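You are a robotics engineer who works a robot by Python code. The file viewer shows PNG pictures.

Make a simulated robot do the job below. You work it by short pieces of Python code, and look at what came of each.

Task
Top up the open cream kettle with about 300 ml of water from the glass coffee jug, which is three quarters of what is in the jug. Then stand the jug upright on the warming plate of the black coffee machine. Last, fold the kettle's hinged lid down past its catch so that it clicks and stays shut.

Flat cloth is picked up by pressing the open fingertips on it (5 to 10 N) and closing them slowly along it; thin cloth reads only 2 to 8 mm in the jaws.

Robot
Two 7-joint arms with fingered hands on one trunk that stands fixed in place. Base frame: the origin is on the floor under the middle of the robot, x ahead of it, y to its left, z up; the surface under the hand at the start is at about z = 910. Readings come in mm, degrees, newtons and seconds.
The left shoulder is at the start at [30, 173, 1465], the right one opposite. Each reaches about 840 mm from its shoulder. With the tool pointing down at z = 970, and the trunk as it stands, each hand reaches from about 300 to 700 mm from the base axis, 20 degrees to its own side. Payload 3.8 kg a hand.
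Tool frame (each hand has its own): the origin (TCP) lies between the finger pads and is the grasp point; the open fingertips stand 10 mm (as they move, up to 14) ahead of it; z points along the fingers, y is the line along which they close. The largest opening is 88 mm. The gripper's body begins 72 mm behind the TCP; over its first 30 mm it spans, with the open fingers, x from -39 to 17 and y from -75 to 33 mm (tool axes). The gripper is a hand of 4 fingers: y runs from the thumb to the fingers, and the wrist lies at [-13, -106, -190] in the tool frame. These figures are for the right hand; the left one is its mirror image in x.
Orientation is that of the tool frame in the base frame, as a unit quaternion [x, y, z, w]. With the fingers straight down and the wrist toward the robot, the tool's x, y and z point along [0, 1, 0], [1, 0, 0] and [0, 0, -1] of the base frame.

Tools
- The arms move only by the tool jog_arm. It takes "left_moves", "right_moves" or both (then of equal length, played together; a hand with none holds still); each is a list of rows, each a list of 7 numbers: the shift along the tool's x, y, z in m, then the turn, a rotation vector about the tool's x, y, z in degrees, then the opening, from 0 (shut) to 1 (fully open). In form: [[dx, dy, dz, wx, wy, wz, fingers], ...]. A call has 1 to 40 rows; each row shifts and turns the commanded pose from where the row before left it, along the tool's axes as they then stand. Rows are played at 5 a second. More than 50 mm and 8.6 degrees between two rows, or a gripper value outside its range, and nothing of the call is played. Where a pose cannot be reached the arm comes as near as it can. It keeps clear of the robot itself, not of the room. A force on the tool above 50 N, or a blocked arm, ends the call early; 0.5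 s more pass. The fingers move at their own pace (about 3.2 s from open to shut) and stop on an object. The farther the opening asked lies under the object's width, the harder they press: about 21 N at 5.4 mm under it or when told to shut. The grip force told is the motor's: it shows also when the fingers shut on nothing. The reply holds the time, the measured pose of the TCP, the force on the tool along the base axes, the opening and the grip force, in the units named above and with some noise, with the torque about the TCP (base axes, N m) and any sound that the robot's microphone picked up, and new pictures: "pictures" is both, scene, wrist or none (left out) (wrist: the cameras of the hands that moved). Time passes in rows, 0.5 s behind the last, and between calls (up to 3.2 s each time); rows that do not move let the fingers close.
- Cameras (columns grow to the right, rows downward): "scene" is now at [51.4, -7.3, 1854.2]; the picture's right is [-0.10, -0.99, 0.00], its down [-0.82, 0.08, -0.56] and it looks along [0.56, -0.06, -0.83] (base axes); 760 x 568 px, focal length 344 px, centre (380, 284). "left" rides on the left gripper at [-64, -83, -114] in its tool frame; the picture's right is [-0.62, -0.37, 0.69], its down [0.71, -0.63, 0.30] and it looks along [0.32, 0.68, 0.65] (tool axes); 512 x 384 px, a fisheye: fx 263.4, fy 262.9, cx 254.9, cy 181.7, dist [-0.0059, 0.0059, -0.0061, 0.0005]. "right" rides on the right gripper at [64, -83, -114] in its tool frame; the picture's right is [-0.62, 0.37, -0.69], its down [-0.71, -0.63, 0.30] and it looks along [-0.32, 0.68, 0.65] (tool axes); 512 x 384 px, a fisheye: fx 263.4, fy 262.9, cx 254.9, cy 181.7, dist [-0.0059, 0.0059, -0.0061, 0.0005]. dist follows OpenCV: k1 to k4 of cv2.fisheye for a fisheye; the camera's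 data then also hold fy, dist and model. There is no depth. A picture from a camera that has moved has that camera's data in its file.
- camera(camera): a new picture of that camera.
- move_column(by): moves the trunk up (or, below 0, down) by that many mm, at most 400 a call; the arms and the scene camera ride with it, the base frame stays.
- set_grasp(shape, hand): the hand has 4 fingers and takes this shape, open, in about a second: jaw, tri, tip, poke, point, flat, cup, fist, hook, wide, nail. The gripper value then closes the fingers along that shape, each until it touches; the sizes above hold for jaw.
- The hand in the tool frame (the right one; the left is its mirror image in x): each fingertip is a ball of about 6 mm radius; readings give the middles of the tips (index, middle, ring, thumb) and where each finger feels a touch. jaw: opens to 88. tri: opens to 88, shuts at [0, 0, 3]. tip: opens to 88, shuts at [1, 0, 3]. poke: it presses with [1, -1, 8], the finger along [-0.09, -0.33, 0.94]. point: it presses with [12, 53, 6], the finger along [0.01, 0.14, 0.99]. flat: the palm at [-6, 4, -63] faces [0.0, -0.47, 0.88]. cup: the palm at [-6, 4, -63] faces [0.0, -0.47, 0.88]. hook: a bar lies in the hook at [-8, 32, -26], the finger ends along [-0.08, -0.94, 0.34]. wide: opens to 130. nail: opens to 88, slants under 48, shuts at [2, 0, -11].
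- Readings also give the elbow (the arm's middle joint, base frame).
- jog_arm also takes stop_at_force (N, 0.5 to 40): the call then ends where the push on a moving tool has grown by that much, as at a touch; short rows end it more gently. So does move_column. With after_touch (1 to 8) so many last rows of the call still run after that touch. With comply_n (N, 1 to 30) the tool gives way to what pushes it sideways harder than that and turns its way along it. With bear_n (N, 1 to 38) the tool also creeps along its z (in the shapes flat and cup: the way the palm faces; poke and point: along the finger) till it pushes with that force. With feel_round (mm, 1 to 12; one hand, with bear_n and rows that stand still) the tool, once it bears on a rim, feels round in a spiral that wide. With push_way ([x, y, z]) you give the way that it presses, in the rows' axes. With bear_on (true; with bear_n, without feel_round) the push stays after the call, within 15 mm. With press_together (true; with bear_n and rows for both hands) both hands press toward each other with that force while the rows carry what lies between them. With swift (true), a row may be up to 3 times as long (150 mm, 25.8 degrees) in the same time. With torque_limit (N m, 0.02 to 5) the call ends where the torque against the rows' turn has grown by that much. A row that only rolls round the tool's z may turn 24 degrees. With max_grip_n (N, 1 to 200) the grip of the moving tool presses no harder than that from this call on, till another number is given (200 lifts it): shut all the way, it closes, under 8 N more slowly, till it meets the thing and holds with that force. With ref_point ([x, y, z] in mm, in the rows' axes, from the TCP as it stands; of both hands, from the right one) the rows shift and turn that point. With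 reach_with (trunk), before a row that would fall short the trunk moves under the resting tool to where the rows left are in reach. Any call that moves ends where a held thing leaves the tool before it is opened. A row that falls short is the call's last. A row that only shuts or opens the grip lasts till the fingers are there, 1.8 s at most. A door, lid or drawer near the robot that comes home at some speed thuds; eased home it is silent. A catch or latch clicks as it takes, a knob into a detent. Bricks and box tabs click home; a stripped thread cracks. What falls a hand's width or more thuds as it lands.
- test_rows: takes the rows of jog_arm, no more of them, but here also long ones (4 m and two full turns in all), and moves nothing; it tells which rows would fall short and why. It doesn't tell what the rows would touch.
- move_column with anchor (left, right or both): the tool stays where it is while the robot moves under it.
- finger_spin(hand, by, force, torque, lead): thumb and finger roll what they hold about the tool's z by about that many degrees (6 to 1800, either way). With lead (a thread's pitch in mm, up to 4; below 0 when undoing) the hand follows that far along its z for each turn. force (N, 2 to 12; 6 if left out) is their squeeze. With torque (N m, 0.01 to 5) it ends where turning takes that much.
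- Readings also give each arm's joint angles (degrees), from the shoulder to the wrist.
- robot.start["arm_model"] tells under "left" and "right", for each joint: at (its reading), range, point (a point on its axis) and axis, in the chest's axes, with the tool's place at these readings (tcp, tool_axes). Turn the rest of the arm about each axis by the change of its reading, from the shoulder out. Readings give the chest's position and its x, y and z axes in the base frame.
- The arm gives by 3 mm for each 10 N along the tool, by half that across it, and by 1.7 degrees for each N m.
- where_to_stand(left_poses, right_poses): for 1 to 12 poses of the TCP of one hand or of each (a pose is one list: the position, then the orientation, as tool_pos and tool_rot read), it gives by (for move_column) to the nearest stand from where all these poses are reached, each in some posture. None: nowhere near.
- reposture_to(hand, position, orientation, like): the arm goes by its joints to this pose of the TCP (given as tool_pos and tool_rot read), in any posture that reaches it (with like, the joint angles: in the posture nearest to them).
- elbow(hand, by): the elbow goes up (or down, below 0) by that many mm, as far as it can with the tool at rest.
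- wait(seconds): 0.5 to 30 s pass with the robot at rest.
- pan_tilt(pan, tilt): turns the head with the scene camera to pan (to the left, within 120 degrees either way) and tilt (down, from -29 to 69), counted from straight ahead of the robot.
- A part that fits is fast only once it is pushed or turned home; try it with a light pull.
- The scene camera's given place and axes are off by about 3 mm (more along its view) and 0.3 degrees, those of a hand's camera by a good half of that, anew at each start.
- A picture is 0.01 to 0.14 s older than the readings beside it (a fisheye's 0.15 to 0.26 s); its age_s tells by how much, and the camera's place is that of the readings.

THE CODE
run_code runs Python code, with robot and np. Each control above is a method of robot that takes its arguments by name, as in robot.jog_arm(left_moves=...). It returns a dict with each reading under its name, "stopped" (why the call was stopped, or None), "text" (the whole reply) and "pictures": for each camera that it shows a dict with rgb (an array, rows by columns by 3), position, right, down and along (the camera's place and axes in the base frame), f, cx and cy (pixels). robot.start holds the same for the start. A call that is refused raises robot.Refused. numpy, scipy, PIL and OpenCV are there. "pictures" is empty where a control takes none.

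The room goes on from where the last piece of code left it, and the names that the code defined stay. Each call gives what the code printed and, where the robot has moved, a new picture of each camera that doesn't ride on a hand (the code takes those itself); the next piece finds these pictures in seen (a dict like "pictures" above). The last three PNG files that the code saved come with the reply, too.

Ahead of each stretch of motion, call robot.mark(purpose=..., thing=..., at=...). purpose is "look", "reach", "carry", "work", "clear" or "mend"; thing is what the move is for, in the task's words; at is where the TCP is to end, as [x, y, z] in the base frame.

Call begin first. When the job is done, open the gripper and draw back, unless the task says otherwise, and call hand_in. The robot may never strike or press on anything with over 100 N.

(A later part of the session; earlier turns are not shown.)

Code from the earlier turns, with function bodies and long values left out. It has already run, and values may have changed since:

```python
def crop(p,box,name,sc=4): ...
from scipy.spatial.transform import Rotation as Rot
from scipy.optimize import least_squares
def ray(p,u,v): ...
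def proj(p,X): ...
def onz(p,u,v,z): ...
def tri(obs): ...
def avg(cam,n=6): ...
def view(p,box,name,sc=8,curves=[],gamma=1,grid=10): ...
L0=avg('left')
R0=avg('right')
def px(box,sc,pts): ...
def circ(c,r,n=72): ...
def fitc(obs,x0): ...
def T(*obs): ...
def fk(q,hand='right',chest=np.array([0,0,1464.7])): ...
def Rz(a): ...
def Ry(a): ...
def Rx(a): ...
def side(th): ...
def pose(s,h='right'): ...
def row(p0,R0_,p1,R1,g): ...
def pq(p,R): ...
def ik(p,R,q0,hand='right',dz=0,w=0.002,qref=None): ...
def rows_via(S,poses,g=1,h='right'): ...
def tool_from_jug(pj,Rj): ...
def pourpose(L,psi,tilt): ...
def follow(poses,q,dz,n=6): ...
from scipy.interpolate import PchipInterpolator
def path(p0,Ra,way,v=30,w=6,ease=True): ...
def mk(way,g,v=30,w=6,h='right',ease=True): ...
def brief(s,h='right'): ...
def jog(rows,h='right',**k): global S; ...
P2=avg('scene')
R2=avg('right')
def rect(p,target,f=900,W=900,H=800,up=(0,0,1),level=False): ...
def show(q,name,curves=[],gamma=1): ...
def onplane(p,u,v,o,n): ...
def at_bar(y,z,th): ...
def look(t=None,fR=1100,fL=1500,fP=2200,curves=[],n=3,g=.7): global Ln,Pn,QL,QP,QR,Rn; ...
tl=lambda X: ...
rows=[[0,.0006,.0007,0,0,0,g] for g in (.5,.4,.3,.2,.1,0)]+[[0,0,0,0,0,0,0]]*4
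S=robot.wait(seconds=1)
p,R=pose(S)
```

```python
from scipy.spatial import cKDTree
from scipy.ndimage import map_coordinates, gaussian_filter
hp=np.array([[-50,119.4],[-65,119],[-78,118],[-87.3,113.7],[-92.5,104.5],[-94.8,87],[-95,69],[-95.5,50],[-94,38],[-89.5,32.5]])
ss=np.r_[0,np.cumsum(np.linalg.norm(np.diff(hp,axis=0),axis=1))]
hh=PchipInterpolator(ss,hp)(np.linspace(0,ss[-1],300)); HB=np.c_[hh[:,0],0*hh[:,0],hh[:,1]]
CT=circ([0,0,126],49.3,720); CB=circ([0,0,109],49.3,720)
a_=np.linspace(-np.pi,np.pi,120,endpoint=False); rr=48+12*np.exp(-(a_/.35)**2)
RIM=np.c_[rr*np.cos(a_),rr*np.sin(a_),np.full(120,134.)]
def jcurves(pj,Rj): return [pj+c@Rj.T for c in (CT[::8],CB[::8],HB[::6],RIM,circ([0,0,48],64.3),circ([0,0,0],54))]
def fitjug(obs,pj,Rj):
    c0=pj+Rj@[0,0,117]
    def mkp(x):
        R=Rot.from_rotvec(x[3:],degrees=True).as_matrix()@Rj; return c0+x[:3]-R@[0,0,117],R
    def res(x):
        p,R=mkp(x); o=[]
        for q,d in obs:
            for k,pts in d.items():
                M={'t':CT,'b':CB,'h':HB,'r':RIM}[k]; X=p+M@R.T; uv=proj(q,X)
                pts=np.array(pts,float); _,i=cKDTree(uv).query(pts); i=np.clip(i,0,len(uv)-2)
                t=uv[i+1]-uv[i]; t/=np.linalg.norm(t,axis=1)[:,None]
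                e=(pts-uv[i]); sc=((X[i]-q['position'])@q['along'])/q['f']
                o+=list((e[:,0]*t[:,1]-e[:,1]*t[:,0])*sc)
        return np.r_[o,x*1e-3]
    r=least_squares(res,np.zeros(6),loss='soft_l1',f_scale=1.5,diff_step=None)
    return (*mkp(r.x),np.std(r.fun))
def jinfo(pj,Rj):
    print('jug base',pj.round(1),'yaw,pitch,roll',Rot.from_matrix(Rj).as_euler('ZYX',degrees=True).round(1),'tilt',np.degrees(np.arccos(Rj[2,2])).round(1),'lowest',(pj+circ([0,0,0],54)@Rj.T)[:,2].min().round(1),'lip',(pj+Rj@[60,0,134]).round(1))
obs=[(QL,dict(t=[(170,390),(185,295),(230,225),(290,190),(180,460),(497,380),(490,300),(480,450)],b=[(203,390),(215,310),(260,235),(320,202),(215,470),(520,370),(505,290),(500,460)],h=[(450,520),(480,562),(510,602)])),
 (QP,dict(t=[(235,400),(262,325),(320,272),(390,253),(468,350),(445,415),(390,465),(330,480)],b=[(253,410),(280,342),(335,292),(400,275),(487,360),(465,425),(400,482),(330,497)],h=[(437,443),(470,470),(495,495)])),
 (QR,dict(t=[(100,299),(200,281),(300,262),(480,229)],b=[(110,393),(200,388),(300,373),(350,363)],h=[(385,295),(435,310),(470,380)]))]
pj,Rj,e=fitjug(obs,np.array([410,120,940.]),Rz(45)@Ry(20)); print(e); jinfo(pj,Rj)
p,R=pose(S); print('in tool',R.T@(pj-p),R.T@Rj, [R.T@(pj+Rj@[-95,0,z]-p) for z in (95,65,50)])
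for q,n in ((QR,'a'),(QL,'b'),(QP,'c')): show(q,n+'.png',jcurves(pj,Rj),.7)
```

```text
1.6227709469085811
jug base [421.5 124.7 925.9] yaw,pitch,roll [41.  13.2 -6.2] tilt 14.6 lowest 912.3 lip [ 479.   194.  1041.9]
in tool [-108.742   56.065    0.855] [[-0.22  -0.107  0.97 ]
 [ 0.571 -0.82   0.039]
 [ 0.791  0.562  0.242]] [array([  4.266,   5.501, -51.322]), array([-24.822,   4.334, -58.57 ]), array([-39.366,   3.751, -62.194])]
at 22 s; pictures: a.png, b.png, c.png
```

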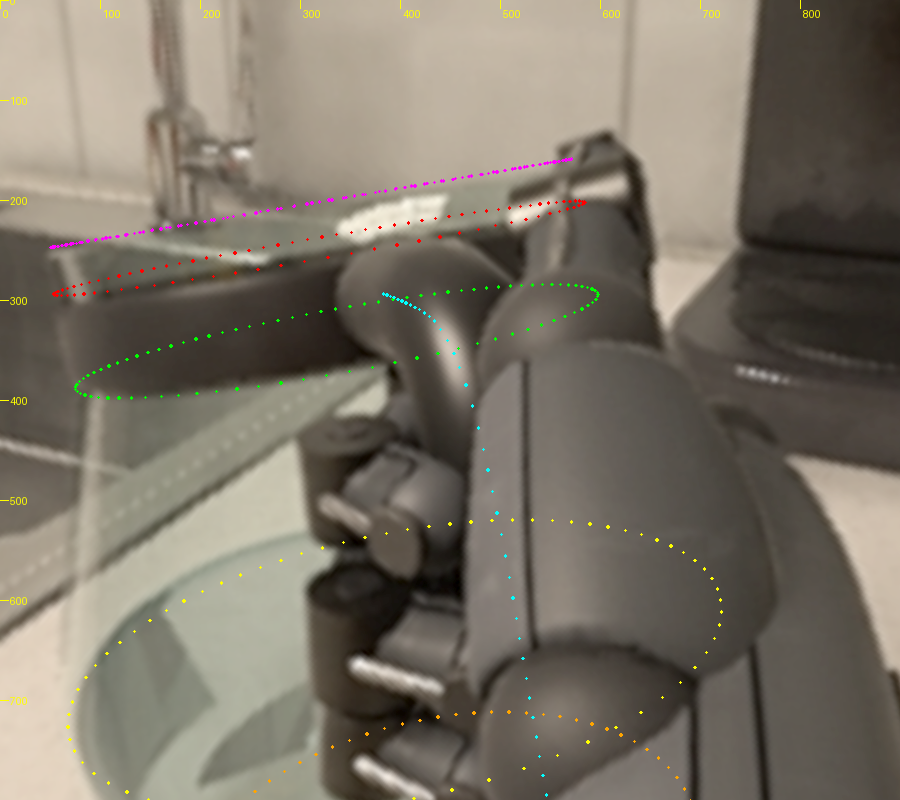

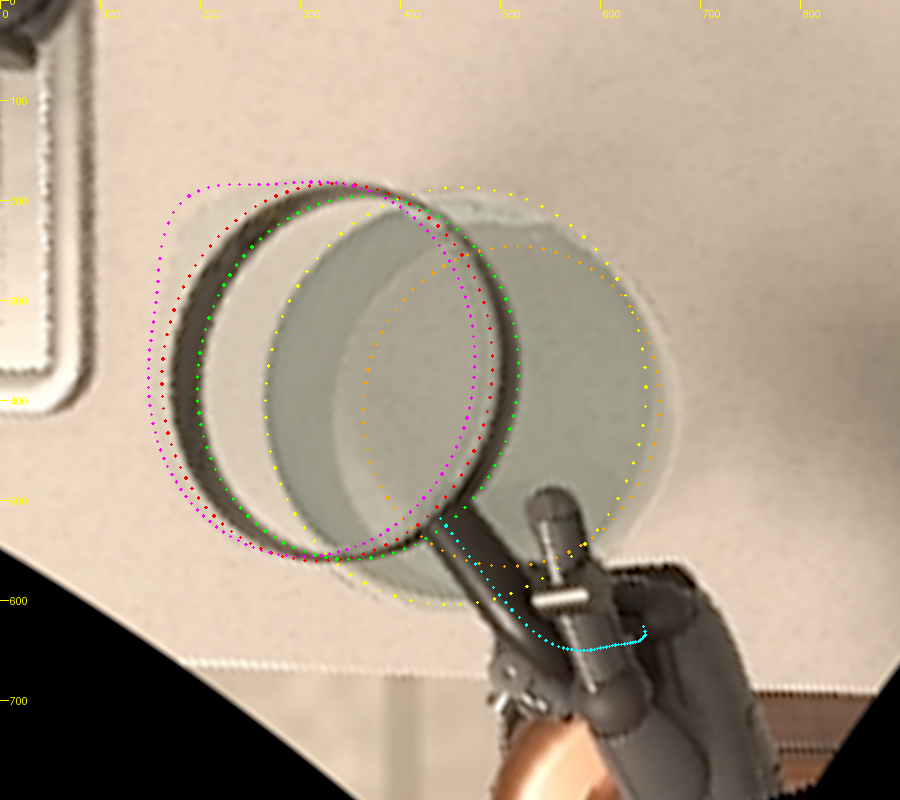

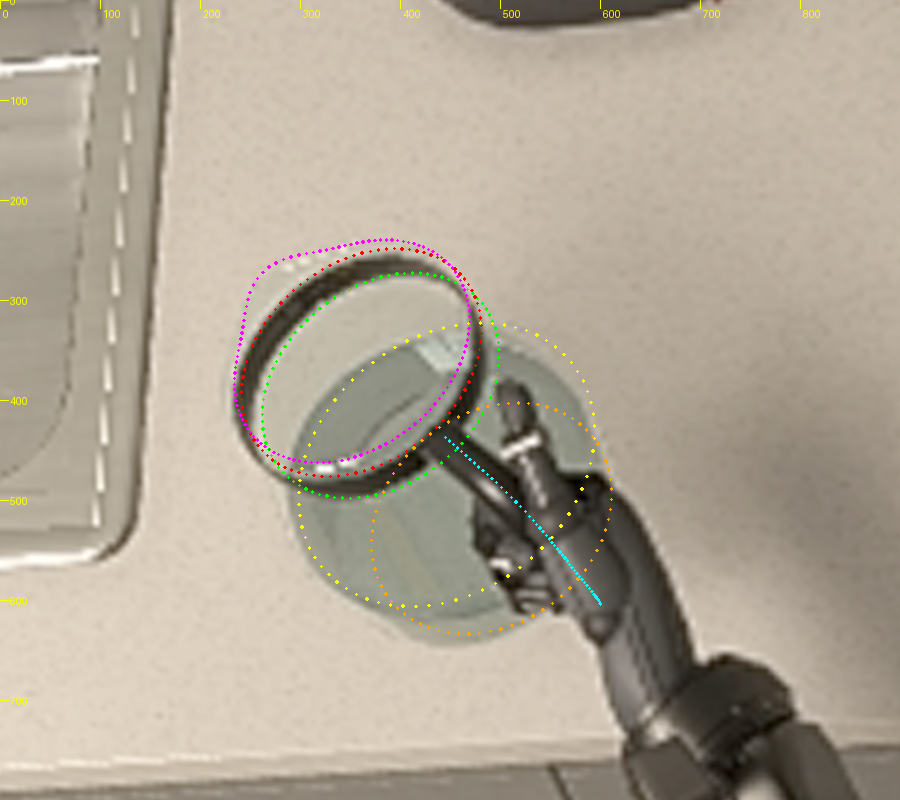

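```python
Rprev=Rn
p,R=pose(S); jt=R.T@(pj-p); JR=R.T@Rj
robot.mark(purpose='carry',thing='glass coffee jug',at=[380,125,1095])
jog(mk([(p+[2,-2,25],R),(p+[12,-12,60],R)],0,v=6))
S=robot.wait(seconds=2); brief(S)
def jugnow():
    p,R=pose(S); return p+R@jt,R@JR
look(curves=jcurves(*jugnow()))
```

```text
t: 25.4
right_tool_pos: [377.7, 125.2, 1095.6]
right_tool_rot: [0.555, 0.439, 0.553, -0.44]
right_force: [0.3, 0.6, -6.7]
right_ft_torque: [-0.02, 0.32, 0.02]
right_opening: 0.0
right_grip_force: 20.8
right_shape: hook
right_fingertips: [[7.5, -5.4, -49.8], [-8.3, -6.1, -57.1], [-22.3, -7.2, -60.3], [41.0, 42.0, -35.1]]
right_touch: [[9.5, 16.3, -40.8], [-7.8, -2.9, -56.4], [-22.8, 12.1, -54.4], [19.4, 5.1, -53.6]]
right_joint angles: [38.0, 103.0, 28.7, 120.1, -54.3, -67.8, 21.4]
right_elbow: [285.8, -302.7, 1207.4]
right joints allow a turn about the tool's z of: [270.0, -290.0]
trunk travel left (down, up): [-372.0, 218.0]
chest position: [1.3, 0.7, 1363.9]
t: 27.4
right_tool_pos: [377.8, 125.2, 1095.6]
right_tool_rot: [0.555, 0.439, 0.554, -0.439]
right_force: [-0.2, 0.1, -8.2]
right_mean force: [-0.15, 0.1, -7.82]
right_ft_torque: [-0.04, 0.32, 0.01]
right_opening: 0.0
right_grip_force: 20.6
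right_shape: hook
right_fingertips: [[7.5, -5.4, -49.8], [-7.8, -6.1, -58.5], [-21.3, -8.1, -60.4], [41.0, 42.0, -35.1]]
right_touch: [[10.0, 16.0, -40.6], [-7.9, -2.8, -56.9], [-22.9, 11.6, -55.6], [19.0, 4.3, -54.0]]
right_joint angles: [38.0, 102.9, 28.7, 120.1, -54.3, -67.8, 21.4]
right_elbow: [285.8, -302.7, 1207.4]
trunk travel left (down, up): [-372.0, 218.0]
chest position: [1.3, 0.7, 1363.9]
at 27 s; pictures: scene, a.png, b.png, c.png
```

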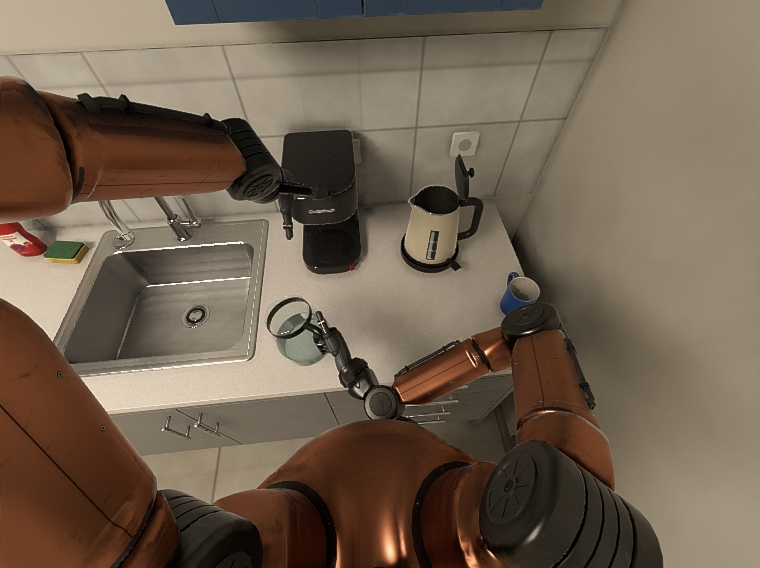

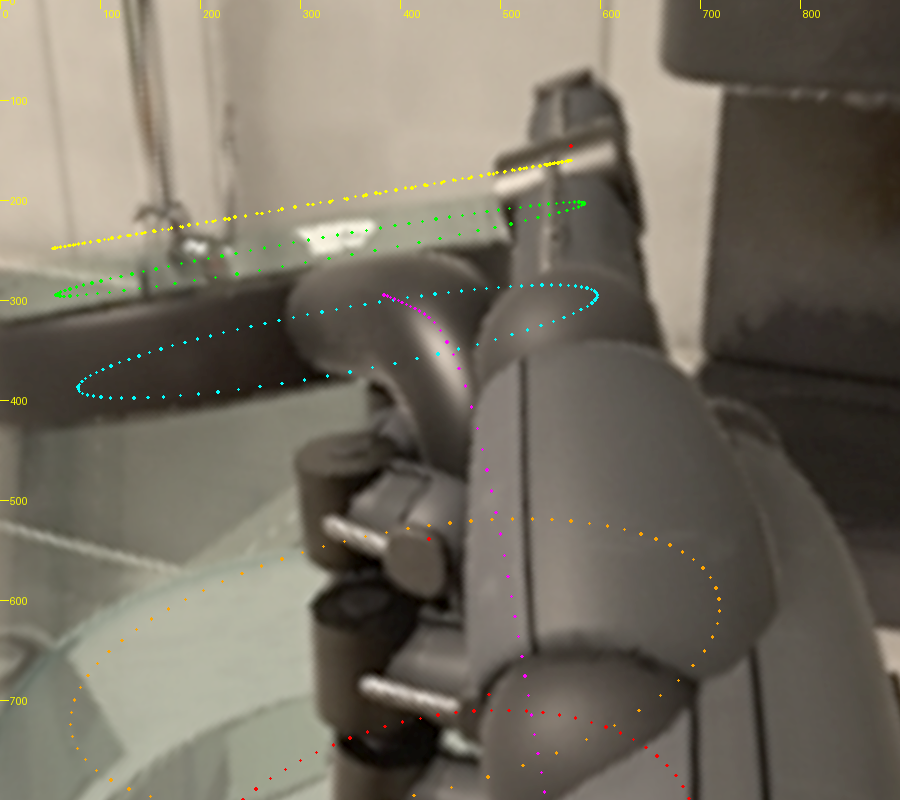

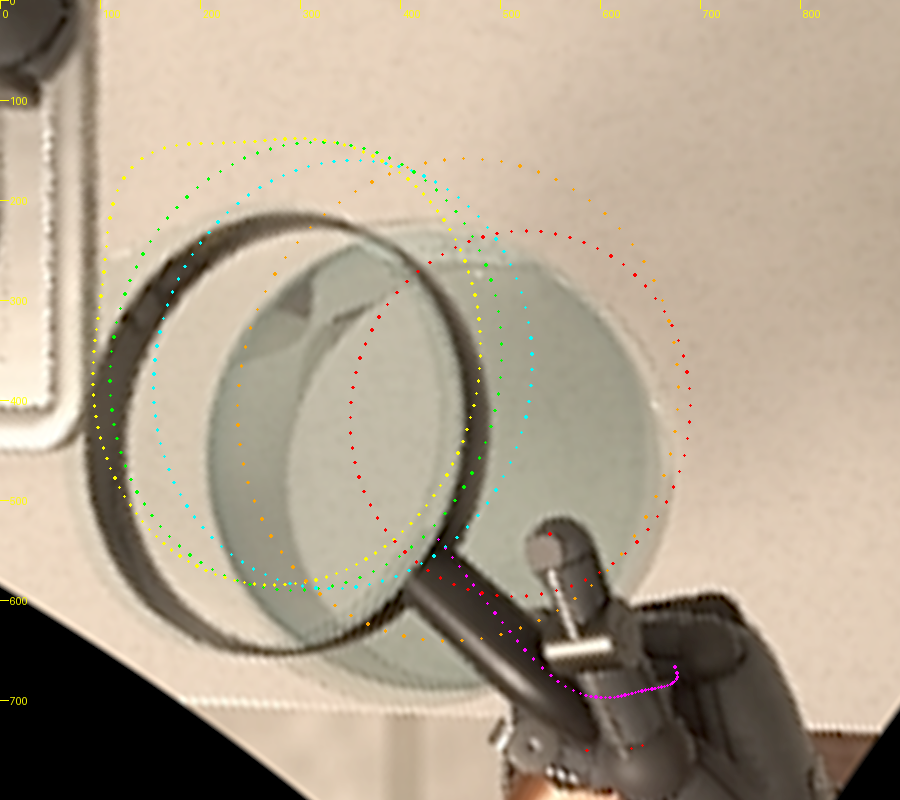

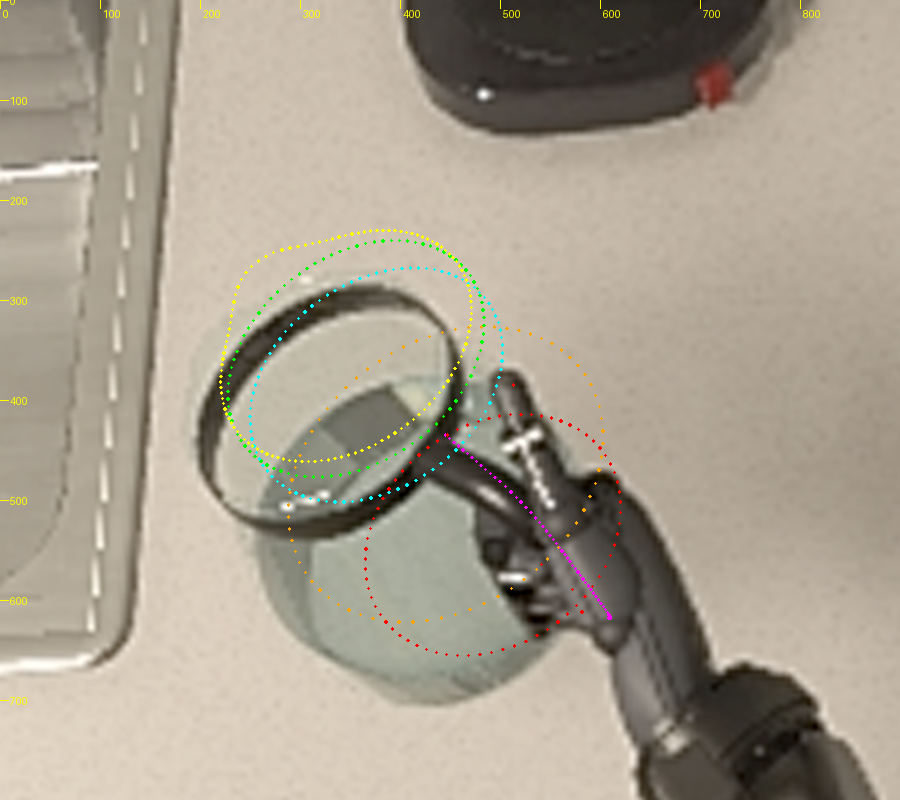

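```python
W0=7.82
obs=[(QL,dict(t=[(85,450),(105,335),(165,255),(240,216),(95,540),(463,420),(455,350),(450,505),(350,625)],b=[(125,450),(140,360),(195,280),(260,235),(135,540),(490,420),(475,335),(472,510),(355,638)],h=[(428,568),(475,612),(520,655)])),
 (QP,dict(t=[(197,450),(222,372),(280,312),(360,284),(445,385),(420,440),(365,490),(290,519)],b=[(215,455),(243,388),(297,335),(370,308),(463,395),(440,452),(375,513),(295,538)],h=[(420,462),(455,482),(490,502)])),
 (QR,dict(t=[(20,320),(100,305),(200,285),(280,270),(490,238)],b=[(30,428),(100,424),(200,411),(300,392),(350,382)],h=[(340,312),(400,315),(450,375)]))]
pj,Rj,e=fitjug(obs,*jugnow()); print(e); jinfo(pj,Rj)
p,R=pose(S); jt=R.T@(pj-p); JR=R.T@Rj
print('in tool',jt,JR, [R.T@(pj+Rj@[-95,0,z]-p) for z in (95,65,50)])
QR2=rect(Rn,pj+Rj@[0,0,70],f=800); show(QR2,'a.png',jcurves(pj,Rj),.7)
show(QL,'b.png',jcurves(pj,Rj),.7)
zs=np.array([0,3,10,20,40,55,70,86,104,126,134]); ro=np.array([53,55,58.5,61,64,64,59.6,54,49.4,48.5,48.5])
g=np.mgrid[-66:66:1.,-66:66:1.,3:134:1.].reshape(3,-1).T+.5
VOX=g[np.hypot(g[:,0],g[:,1])<np.interp(g[:,2],zs,ro)-2]
print('vol to 40',(VOX[:,2]<40).sum()/1000)
for t in (55,60,65,70,75,80,82,84,86,88,90):
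    up=Ry(t)[2]; h=VOX@up
    print(t,[int((h<np.array(l)@up).sum()/1000) for l in ([46.5,0,134],[47,0,112],[58,0,134])])
```

```text
1.729359799045991
jug base [413.8 122.8 983.6] yaw,pitch,roll [51.1 15.4 -2.2] tilt 15.6 lowest 969.1 lip [ 468.6  198.8 1096.7]
in tool [-111.93    35.699    6.093] [[-0.265 -0.037  0.964]
 [ 0.418 -0.905  0.08 ]
 [ 0.869  0.424  0.255]] [array([  4.769,   3.64 , -52.248]), array([-24.139,   1.235, -59.899]), array([-38.593,   0.032, -63.725])]
vol to 40 400.876
55 [651, 468, 517]
60 [541, 387, 405]
65 [437, 314, 306]
70 [341, 247, 218]
75 [254, 188, 143]
80 [177, 135, 80]
82 [148, 116, 59]
84 [121, 97, 40]
86 [96, 80, 24]
88 [73, 64, 11]
90 [56, 49, 3]
at 27 s; pictures: a.png, b.png
```

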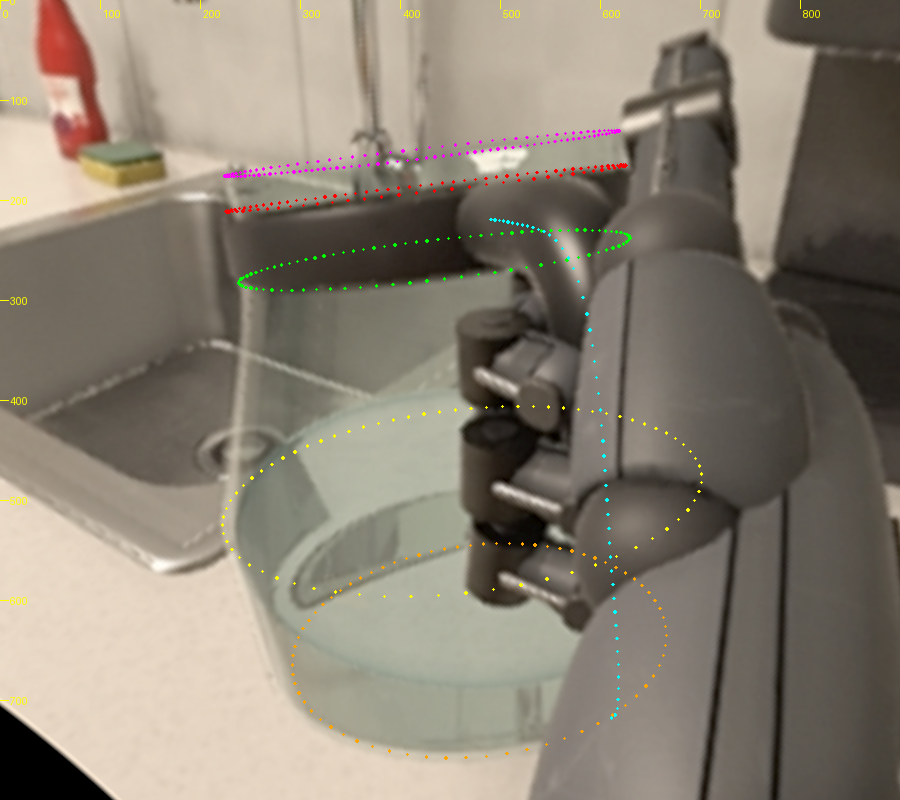

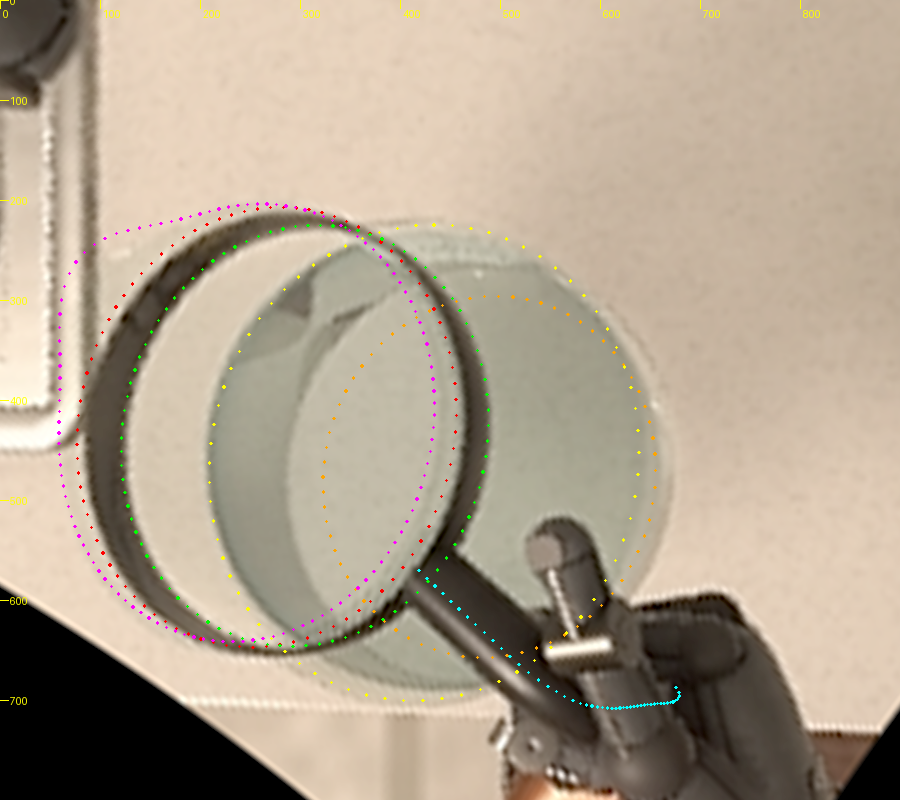

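```python
K=[725,-250,1160]
KR2=rect(R2,K,f=1500);KP2=rect(P2,K,f=3300);KR0=rect(R0,K,f=1750);KL0=rect(L0,K,f=2000)
cv=[circ([725.5,-228.7,1130.5],56.8)]
show(KR2,'a.png',cv,.6);show(KP2,'b.png',cv,.6);show(KL0,'c.png',cv,.6)
```

```text
at 27 s; pictures: a.png, b.png, c.png
```

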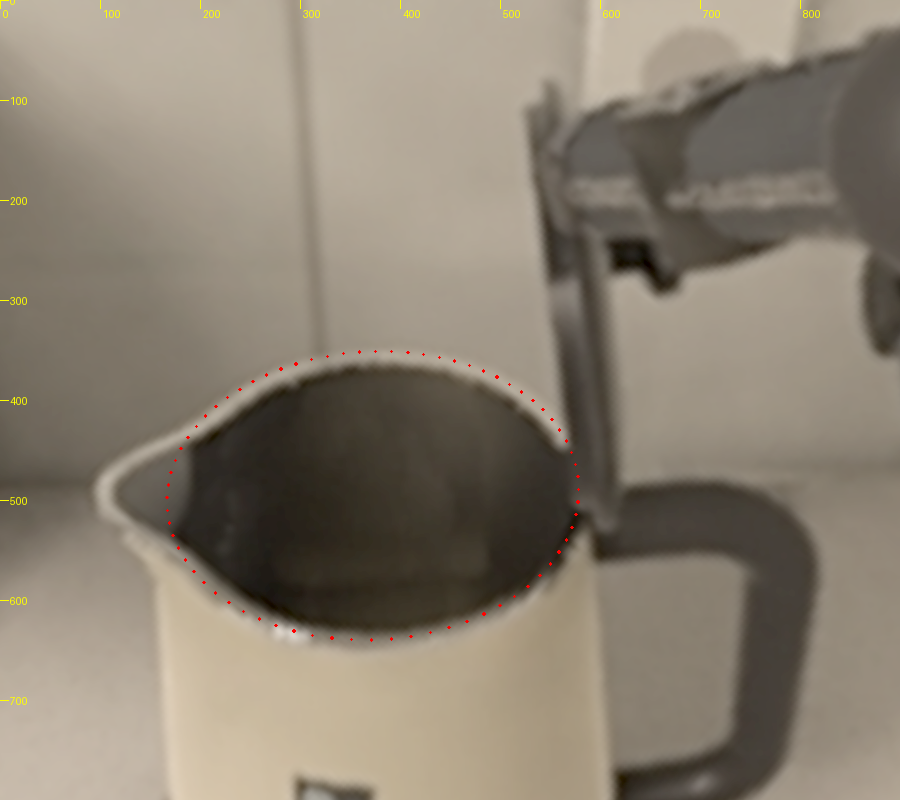

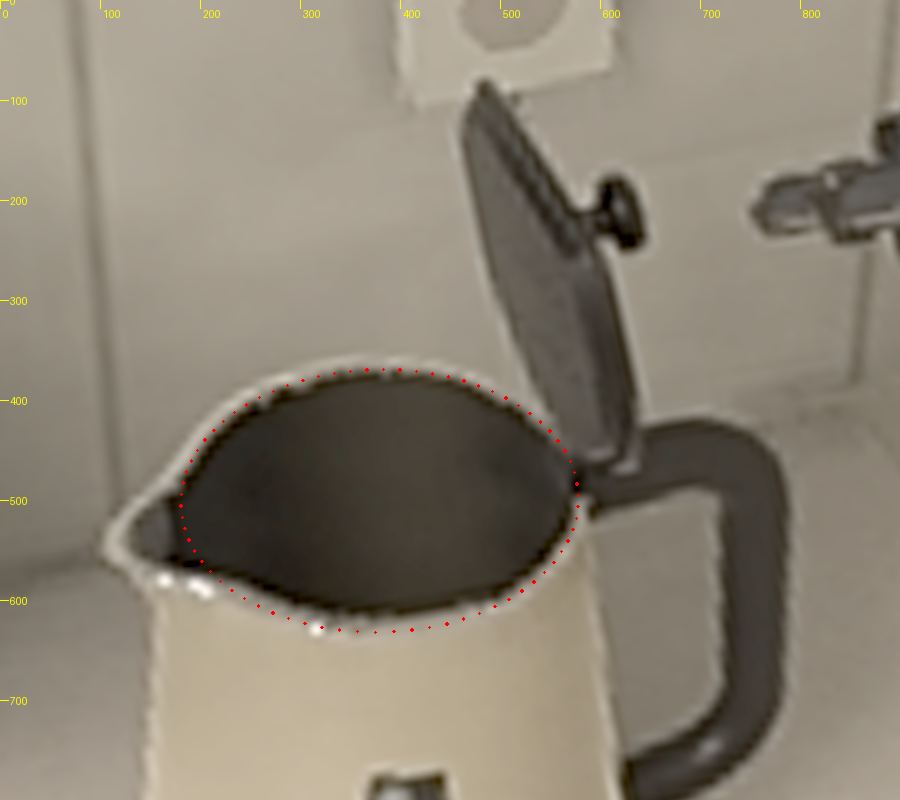

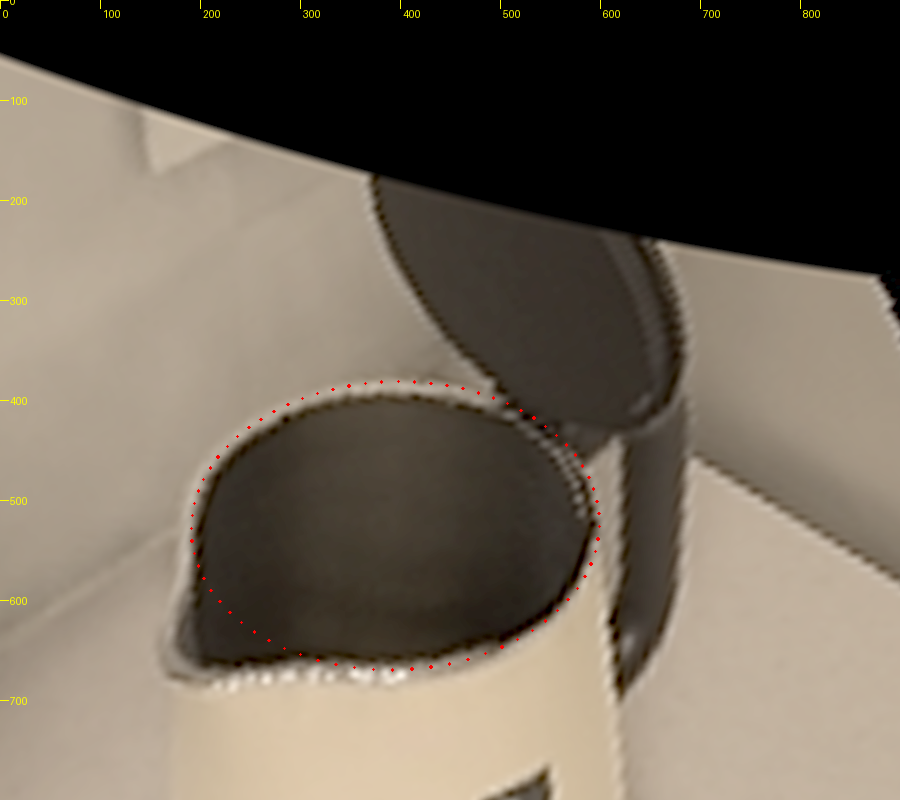

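```python
lip=np.array([60,0,134.])
def tool_from_jug(pj,Rj):
    R=Rj@JR.T; return np.array(pj,float)-R@jt,R
for psi in (0,-12,-22):
    e=Rz(psi)[:,0]; L=np.array([712,-210,0.])
    way=[pourpose([600,20,1165],20,18),pourpose(L-45*e+[0,0,1195],psi,35),pourpose(L-10*e+[0,0,1178],psi,52),pourpose(L+[0,0,1165],psi,65),pourpose(L+[0,0,1158],psi,80),pourpose(L+[0,0,1155],psi,88),pourpose(L-25*e+[0,0,1145],psi,98)]
    print(psi,robot.test_rows(right_moves=rows_via(S,way,0))['text'])
    for q,e,pts in follow([pose(S)]+way,np.array(S['right_joint angles']),-100): print('   ',q.round(0),round(e,1),'elbow',pts[3].round(0),'wrist',pts[5].round(0))
    print('cam',[(p+R@[64,-83,-114]).round(0) for p,R in way])
print(Ln['position'])
```

```text
0 every row is in reach
right fingertips at the last pose, as now bent (base frame): [[673.0, -201.0, 1306.0], [657.0, -203.0, 1311.0], [643.0, -202.0, 1313.0], [710.0, -237.0, 1277.0]]
    [ 46.  97.  45. 128. -33. -86.  10.] 0.0 elbow [ 269. -347. 1232.] wrist [ 275.  -54. 1168.]
    [ 59.  76.  68. 130.   8. -81.   2.] 0.0 elbow [ 220. -435. 1337.] wrist [ 351. -168. 1295.]
    [ 51.  71.  75. 114.  38. -76. -13.] 0.0 elbow [ 251. -409. 1381.] wrist [ 429. -168. 1365.]
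    [ 43.  70.  77.  98.  57. -78. -28.] 0.0 elbow [ 277. -381. 1400.] wrist [ 488. -168. 1409.]
    [ 31.  71.  78.  75.  71. -85. -46.] 0.0 elbow [ 310. -330. 1412.] wrist [ 559. -168. 1452.]
    [ 22.  73.  77.  56.  75. -91. -58.] 0.0 elbow [ 330. -285. 1417.] wrist [ 601. -168. 1467.]
    [ 13.  76.  75.  36.  78. -97. -70.] 0.0 elbow [ 344. -232. 1419.] wrist [ 632. -168. 1472.]
cam [array([ 349.,  -18., 1241.]), array([ 451., -160., 1341.]), array([ 538., -160., 1380.]), array([ 598., -160., 1399.]), array([ 662., -160., 1414.]), array([ 698., -160., 1415.]), array([ 719., -160., 1404.])]
-12 every row is in reach
right fingertips at the last pose, as now bent (base frame): [[676.0, -193.0, 1306.0], [660.0, -191.0, 1311.0], [646.0, -187.0, 1313.0], [704.0, -236.0, 1277.0]]
    [ 46.  97.  45. 128. -33. -86.  10.] 0.0 elbow [ 269. -347. 1232.] wrist [ 275.  -54. 1168.]
    [  49.   90.   72.  124.    4. -103.   -3.] 0.0 elbow [ 268. -377. 1280.] wrist [ 368.  -94. 1295.]
    [ 43.  88.  84. 109.  27. -99. -16.] 0.0 elbow [ 288. -360. 1308.] wrist [ 444. -111. 1365.]
    [ 37.  86.  90.  93.  41. -99. -26.] 0.0 elbow [ 308. -337. 1330.] wrist [ 502. -123. 1409.]
    [  27.   84.   93.   70.   52. -101.  -41.] 0.0 elbow [ 331. -293. 1362.] wrist [ 571. -138. 1452.]
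    [  18.   82.   93.   50.   56. -102.  -51.] 0.0 elbow [ 344. -251. 1385.] wrist [ 613. -146. 1467.]
    [   5.   82.   92.   21.   57. -102.  -66.] 0.0 elbow [ 350. -182. 1413.] wrist [ 643. -153. 1472.]
cam [array([ 349.,  -18., 1241.]), array([ 467., -107., 1341.]), array([ 552., -125., 1380.]), array([ 611., -137., 1399.]), array([ 674., -151., 1414.]), array([ 709., -158., 1415.]), array([ 729., -162., 1404.])]
-22 every row is in reach
right fingertips at the last pose, as now bent (base frame): [[679.0, -186.0, 1306.0], [664.0, -182.0, 1311.0], [651.0, -176.0, 1313.0], [700.0, -234.0, 1277.0]]
    [ 46.  97.  45. 128. -33. -86.  10.] 0.0 elbow [ 269. -347. 1232.] wrist [ 275.  -54. 1168.]
    [  39.   98.   75.  115.   -0. -114.   -4.] 0.0 elbow [ 298. -318. 1255.] wrist [ 393.  -36. 1295.]
    [  35.   96.   89.  101.   18. -110.  -16.] 0.0 elbow [ 312. -308. 1279.] wrist [ 465.  -66. 1365.]
    [  30.   94.   96.   87.   30. -109.  -25.] 0.0 elbow [ 326. -290. 1304.] wrist [ 520.  -88. 1409.]
    [  21.   90.  102.   63.   40. -109.  -37.] 0.0 elbow [ 343. -254. 1345.] wrist [ 586. -114. 1452.]
    [  12.   86.  103.   41.   43. -106.  -47.] 0.0 elbow [ 351. -214. 1380.] wrist [ 625. -130. 1467.]
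    [   0.   83.  103.   13.   45. -102.  -59.] 6.1 elbow [ 349. -157. 1420.] wrist [ 644. -142. 1470.]
cam [array([ 349.,  -18., 1241.]), array([ 489.,  -66., 1341.]), array([ 569.,  -98., 1380.]), array([ 625., -121., 1399.]), array([ 685., -145., 1414.]), array([ 718., -158., 1415.]), array([ 737., -166., 1404.])]
[ 437.6   42.6 1424.1]
at 27 s; pictures: scene
```

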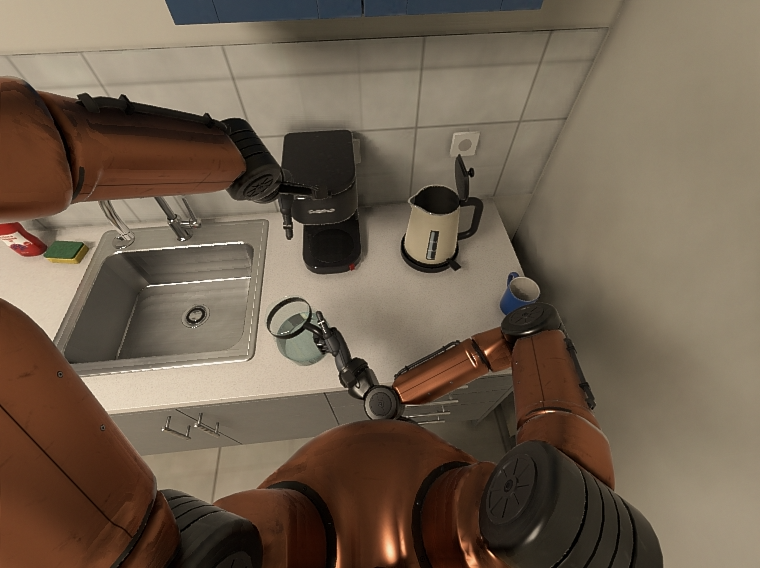

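```python
psi=-10; e=Rz(psi)[:,0]; L=np.array([710,-212,0.])
way=[pourpose([575,10,1165],20,17),pourpose(L-25*e+[0,0,1195],psi,42)]
rows=mk(way,0,v=14,w=2.6); print(len(rows))
t=robot.test_rows(right_moves=rows); print(t['text'])
ps=path(*pose(S),way,14,2.6)
print(np.array([np.r_[p+R@(jt+JR@lip),Rot.from_matrix(R@JR).as_euler('ZYX',degrees=True)] for p,R in ps[::3]]).round(0))
if 'every row' in t['text']:
    robot.mark(purpose='carry',thing='glass coffee jug',at=[float(x) for x in way[-1][0]])
    jog(rows)
    S=robot.wait(seconds=2); print(S['right_mean force'],S['right_ft_torque'])
    KC=circ([726,-229,1129],55)
    pj,Rj=jugnow(); jinfo(pj,Rj)
    look(t=pj+Rj@[20,0,100],fR=800,fL=1400,curves=jcurves(pj,Rj)[:4]+[KC])
```

```text
30
every row is in reach
right fingertips at the last pose, as now bent (base frame): [[548.0, -174.0, 1272.0], [535.0, -174.0, 1262.0], [525.0, -171.0, 1251.0], [586.0, -218.0, 1287.0]]
[[ 472.  194. 1099.   50.   15.   -2.]
 [ 496.  153. 1115.   43.   15.   -2.]
 [ 523.  106. 1134.   35.   15.   -1.]
 [ 549.   60. 1150.   28.   15.   -1.]
 [ 573.   14. 1164.   21.   17.   -0.]
 [ 596.  -31. 1174.   14.   20.    1.]
 [ 618.  -73. 1180.    9.   24.    1.]
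 [ 640. -114. 1185.    4.   30.    2.]
 [ 660. -155. 1189.   -2.   35.    1.]
 [ 679. -195. 1193.   -8.   40.    1.]]
t: 34.0
right_tool_pos: [590.9, -164.3, 1245.1]
right_tool_rot: [0.833, 0.027, 0.532, -0.15]
right_force: [-1.0, -0.2, -7.9]
right_ft_torque: [0.23, -0.03, 0.01]
right_opening: 0.0
right_grip_force: 21.0
right_shape: hook
right_fingertips: [[7.2, -5.1, -51.8], [-7.8, -6.1, -58.5], [-23.2, -8.4, -62.5], [41.0, 42.0, -35.1]]
right_touch: [[10.4, 14.9, -40.4], [-7.8, -2.7, -57.8], [-21.8, 12.5, -53.9], [19.2, 4.7, -53.5]]
right_joint angles: [48.8, 86.5, 78.1, 119.9, 16.4, -97.1, -7.9]
right_elbow: [267.2, -383.5, 1303.8]
right joints allow a turn about the tool's z of: [230.0, -360.0]
trunk travel left (down, up): [-372.0, 218.0]
chest position: [1.1, 0.1, 1363.8]
[-0.06, -0.02, -7.78] [0.21, -0.01, 0.02]
jug base [ 555.2 -184.4 1132.1] yaw,pitch,roll [-9.7 41.9  0.2] tilt 41.9 lowest 1096.1 lip [ 687.3 -207.5 1191.9]
at 36 s; pictures: scene, a.png, b.png, c.png
```

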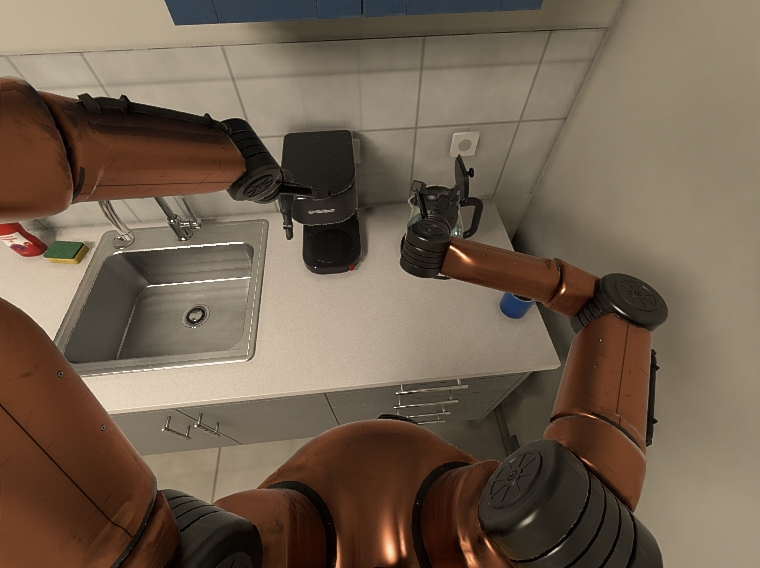

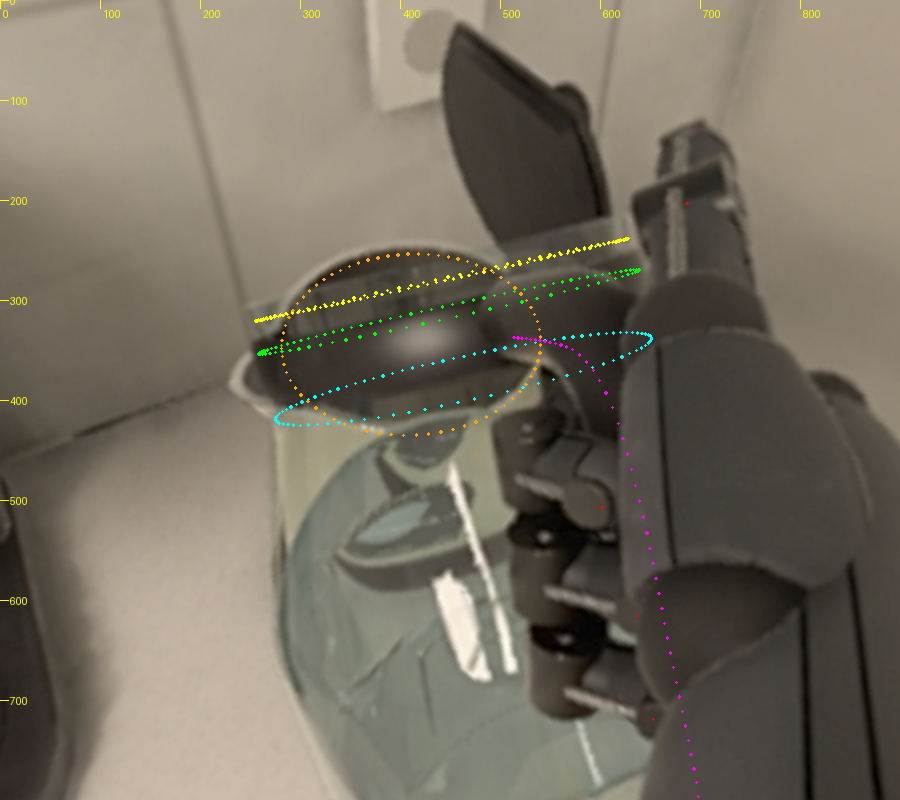

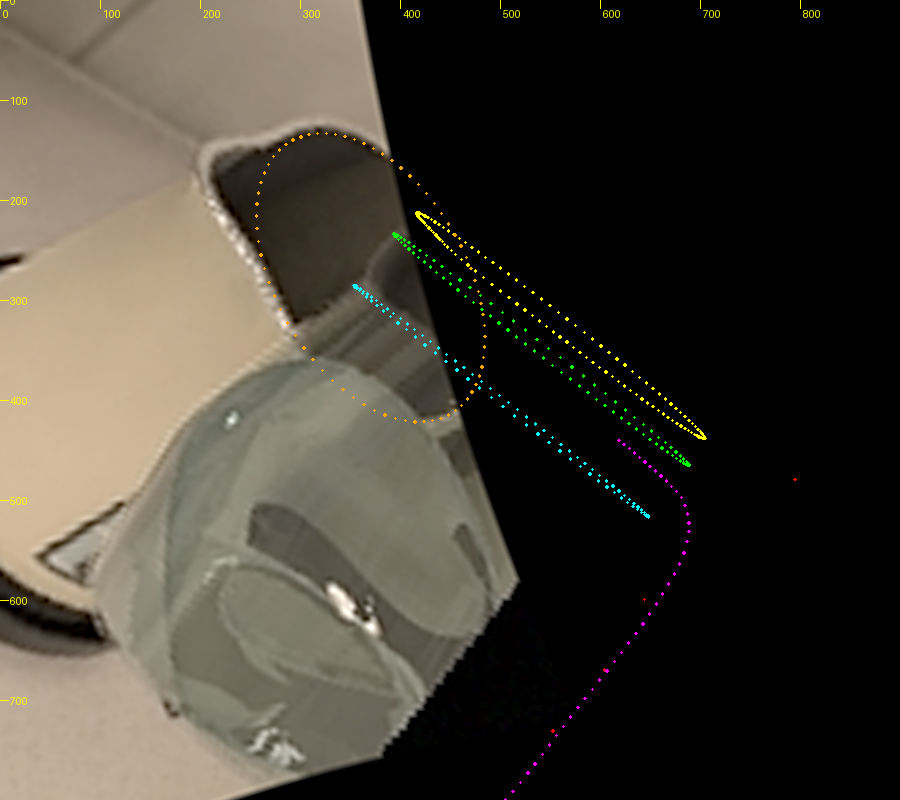

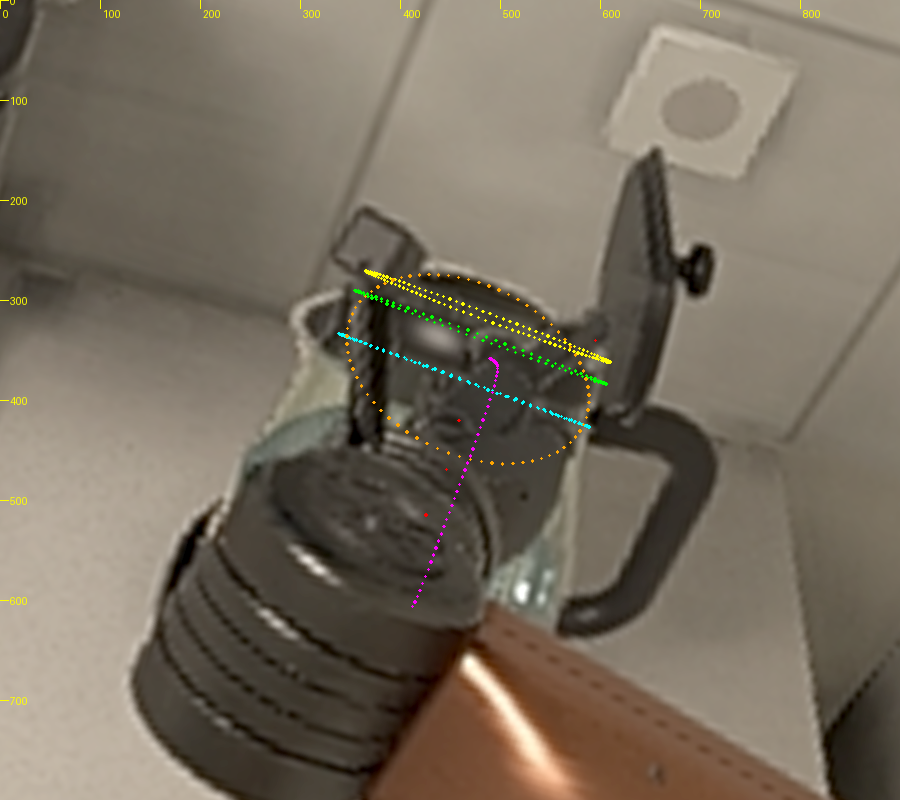

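```python
GP=np.array([-95,0,85.])
def adj(dyaw=0,dpitch=0,droll=0):
    global jt,JR
    g=jt+JR@GP; JR=JR@Rz(dyaw)@Ry(dpitch)@Rx(droll); jt=g-JR@GP
jt0,JR0=jt.copy(),JR.copy()
adj(1,-2.5,0)
def lookR(name='a.png',n=3,f=900):
    global Rn,QR
    Rn=avg('right',n); pj,Rj=jugnow(); p,R=pose(S)
    QR=rect(Rn,p+R@(jt0+JR0@[0,0,95]),f=f,up=R@JR0[:,2]); show(QR,name,[c[::2] for c in jcurves(pj,Rj)[:5]]+[KC],.6)
lookR('b.png')
way=[pourpose(L-8*e+[0,0,1178],psi,53),pourpose(L-2*e+[0,0,1168],psi,61)]
robot.mark(purpose='work',thing='glass coffee jug',at=[float(x) for x in way[-1][0]])
Z=[[0,0,0,0,0,0,0]]
jog(mk(way,0,v=8,w=1.6)+Z*8)
jinfo(*jugnow()); lookR()
Ln=avg('left',2); show(rect(Ln,[680,-210,1150],f=1400),'c.png',jcurves(*jugnow())[:5],.7)
```

```text
t: 41.2
right_tool_pos: [632.5, -172.7, 1250.2]
right_tool_rot: [0.914, -0.017, 0.367, -0.169]
right_force: [0.2, 1.2, -7.9]
right_mean force: [-0.13, -0.06, -7.45]
right_ft_torque: [0.16, -0.16, 0.0]
right_opening: 0.0
right_grip_force: 21.3
right_shape: hook
right_fingertips: [[7.1, -6.9, -51.8], [-7.8, -6.1, -58.5], [-23.0, -7.2, -61.1], [41.0, 42.0, -35.1]]
right_touch: [[9.8, 14.1, -43.8], [-7.7, -3.3, -57.1], [-23.2, 11.8, -54.2], [18.9, 5.0, -54.9]]
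right_joint angles: [39.9, 83.5, 87.6, 98.8, 42.0, -97.7, -24.3]
right_elbow: [300.7, -350.6, 1337.4]
right joints allow a turn about the tool's z of: [240.0, -310.0]
trunk travel left (down, up): [-372.0, 218.0]
chest position: [-0.0, -0.7, 1363.2]
jug base [ 563.9 -186.4 1158.7] yaw,pitch,roll [-10.   61.1  -0.3] tilt 61.1 lowest 1111.4 lip [ 708.1 -211.  1170.8]
at 41 s; pictures: scene, b.png, a.png, c.png
```

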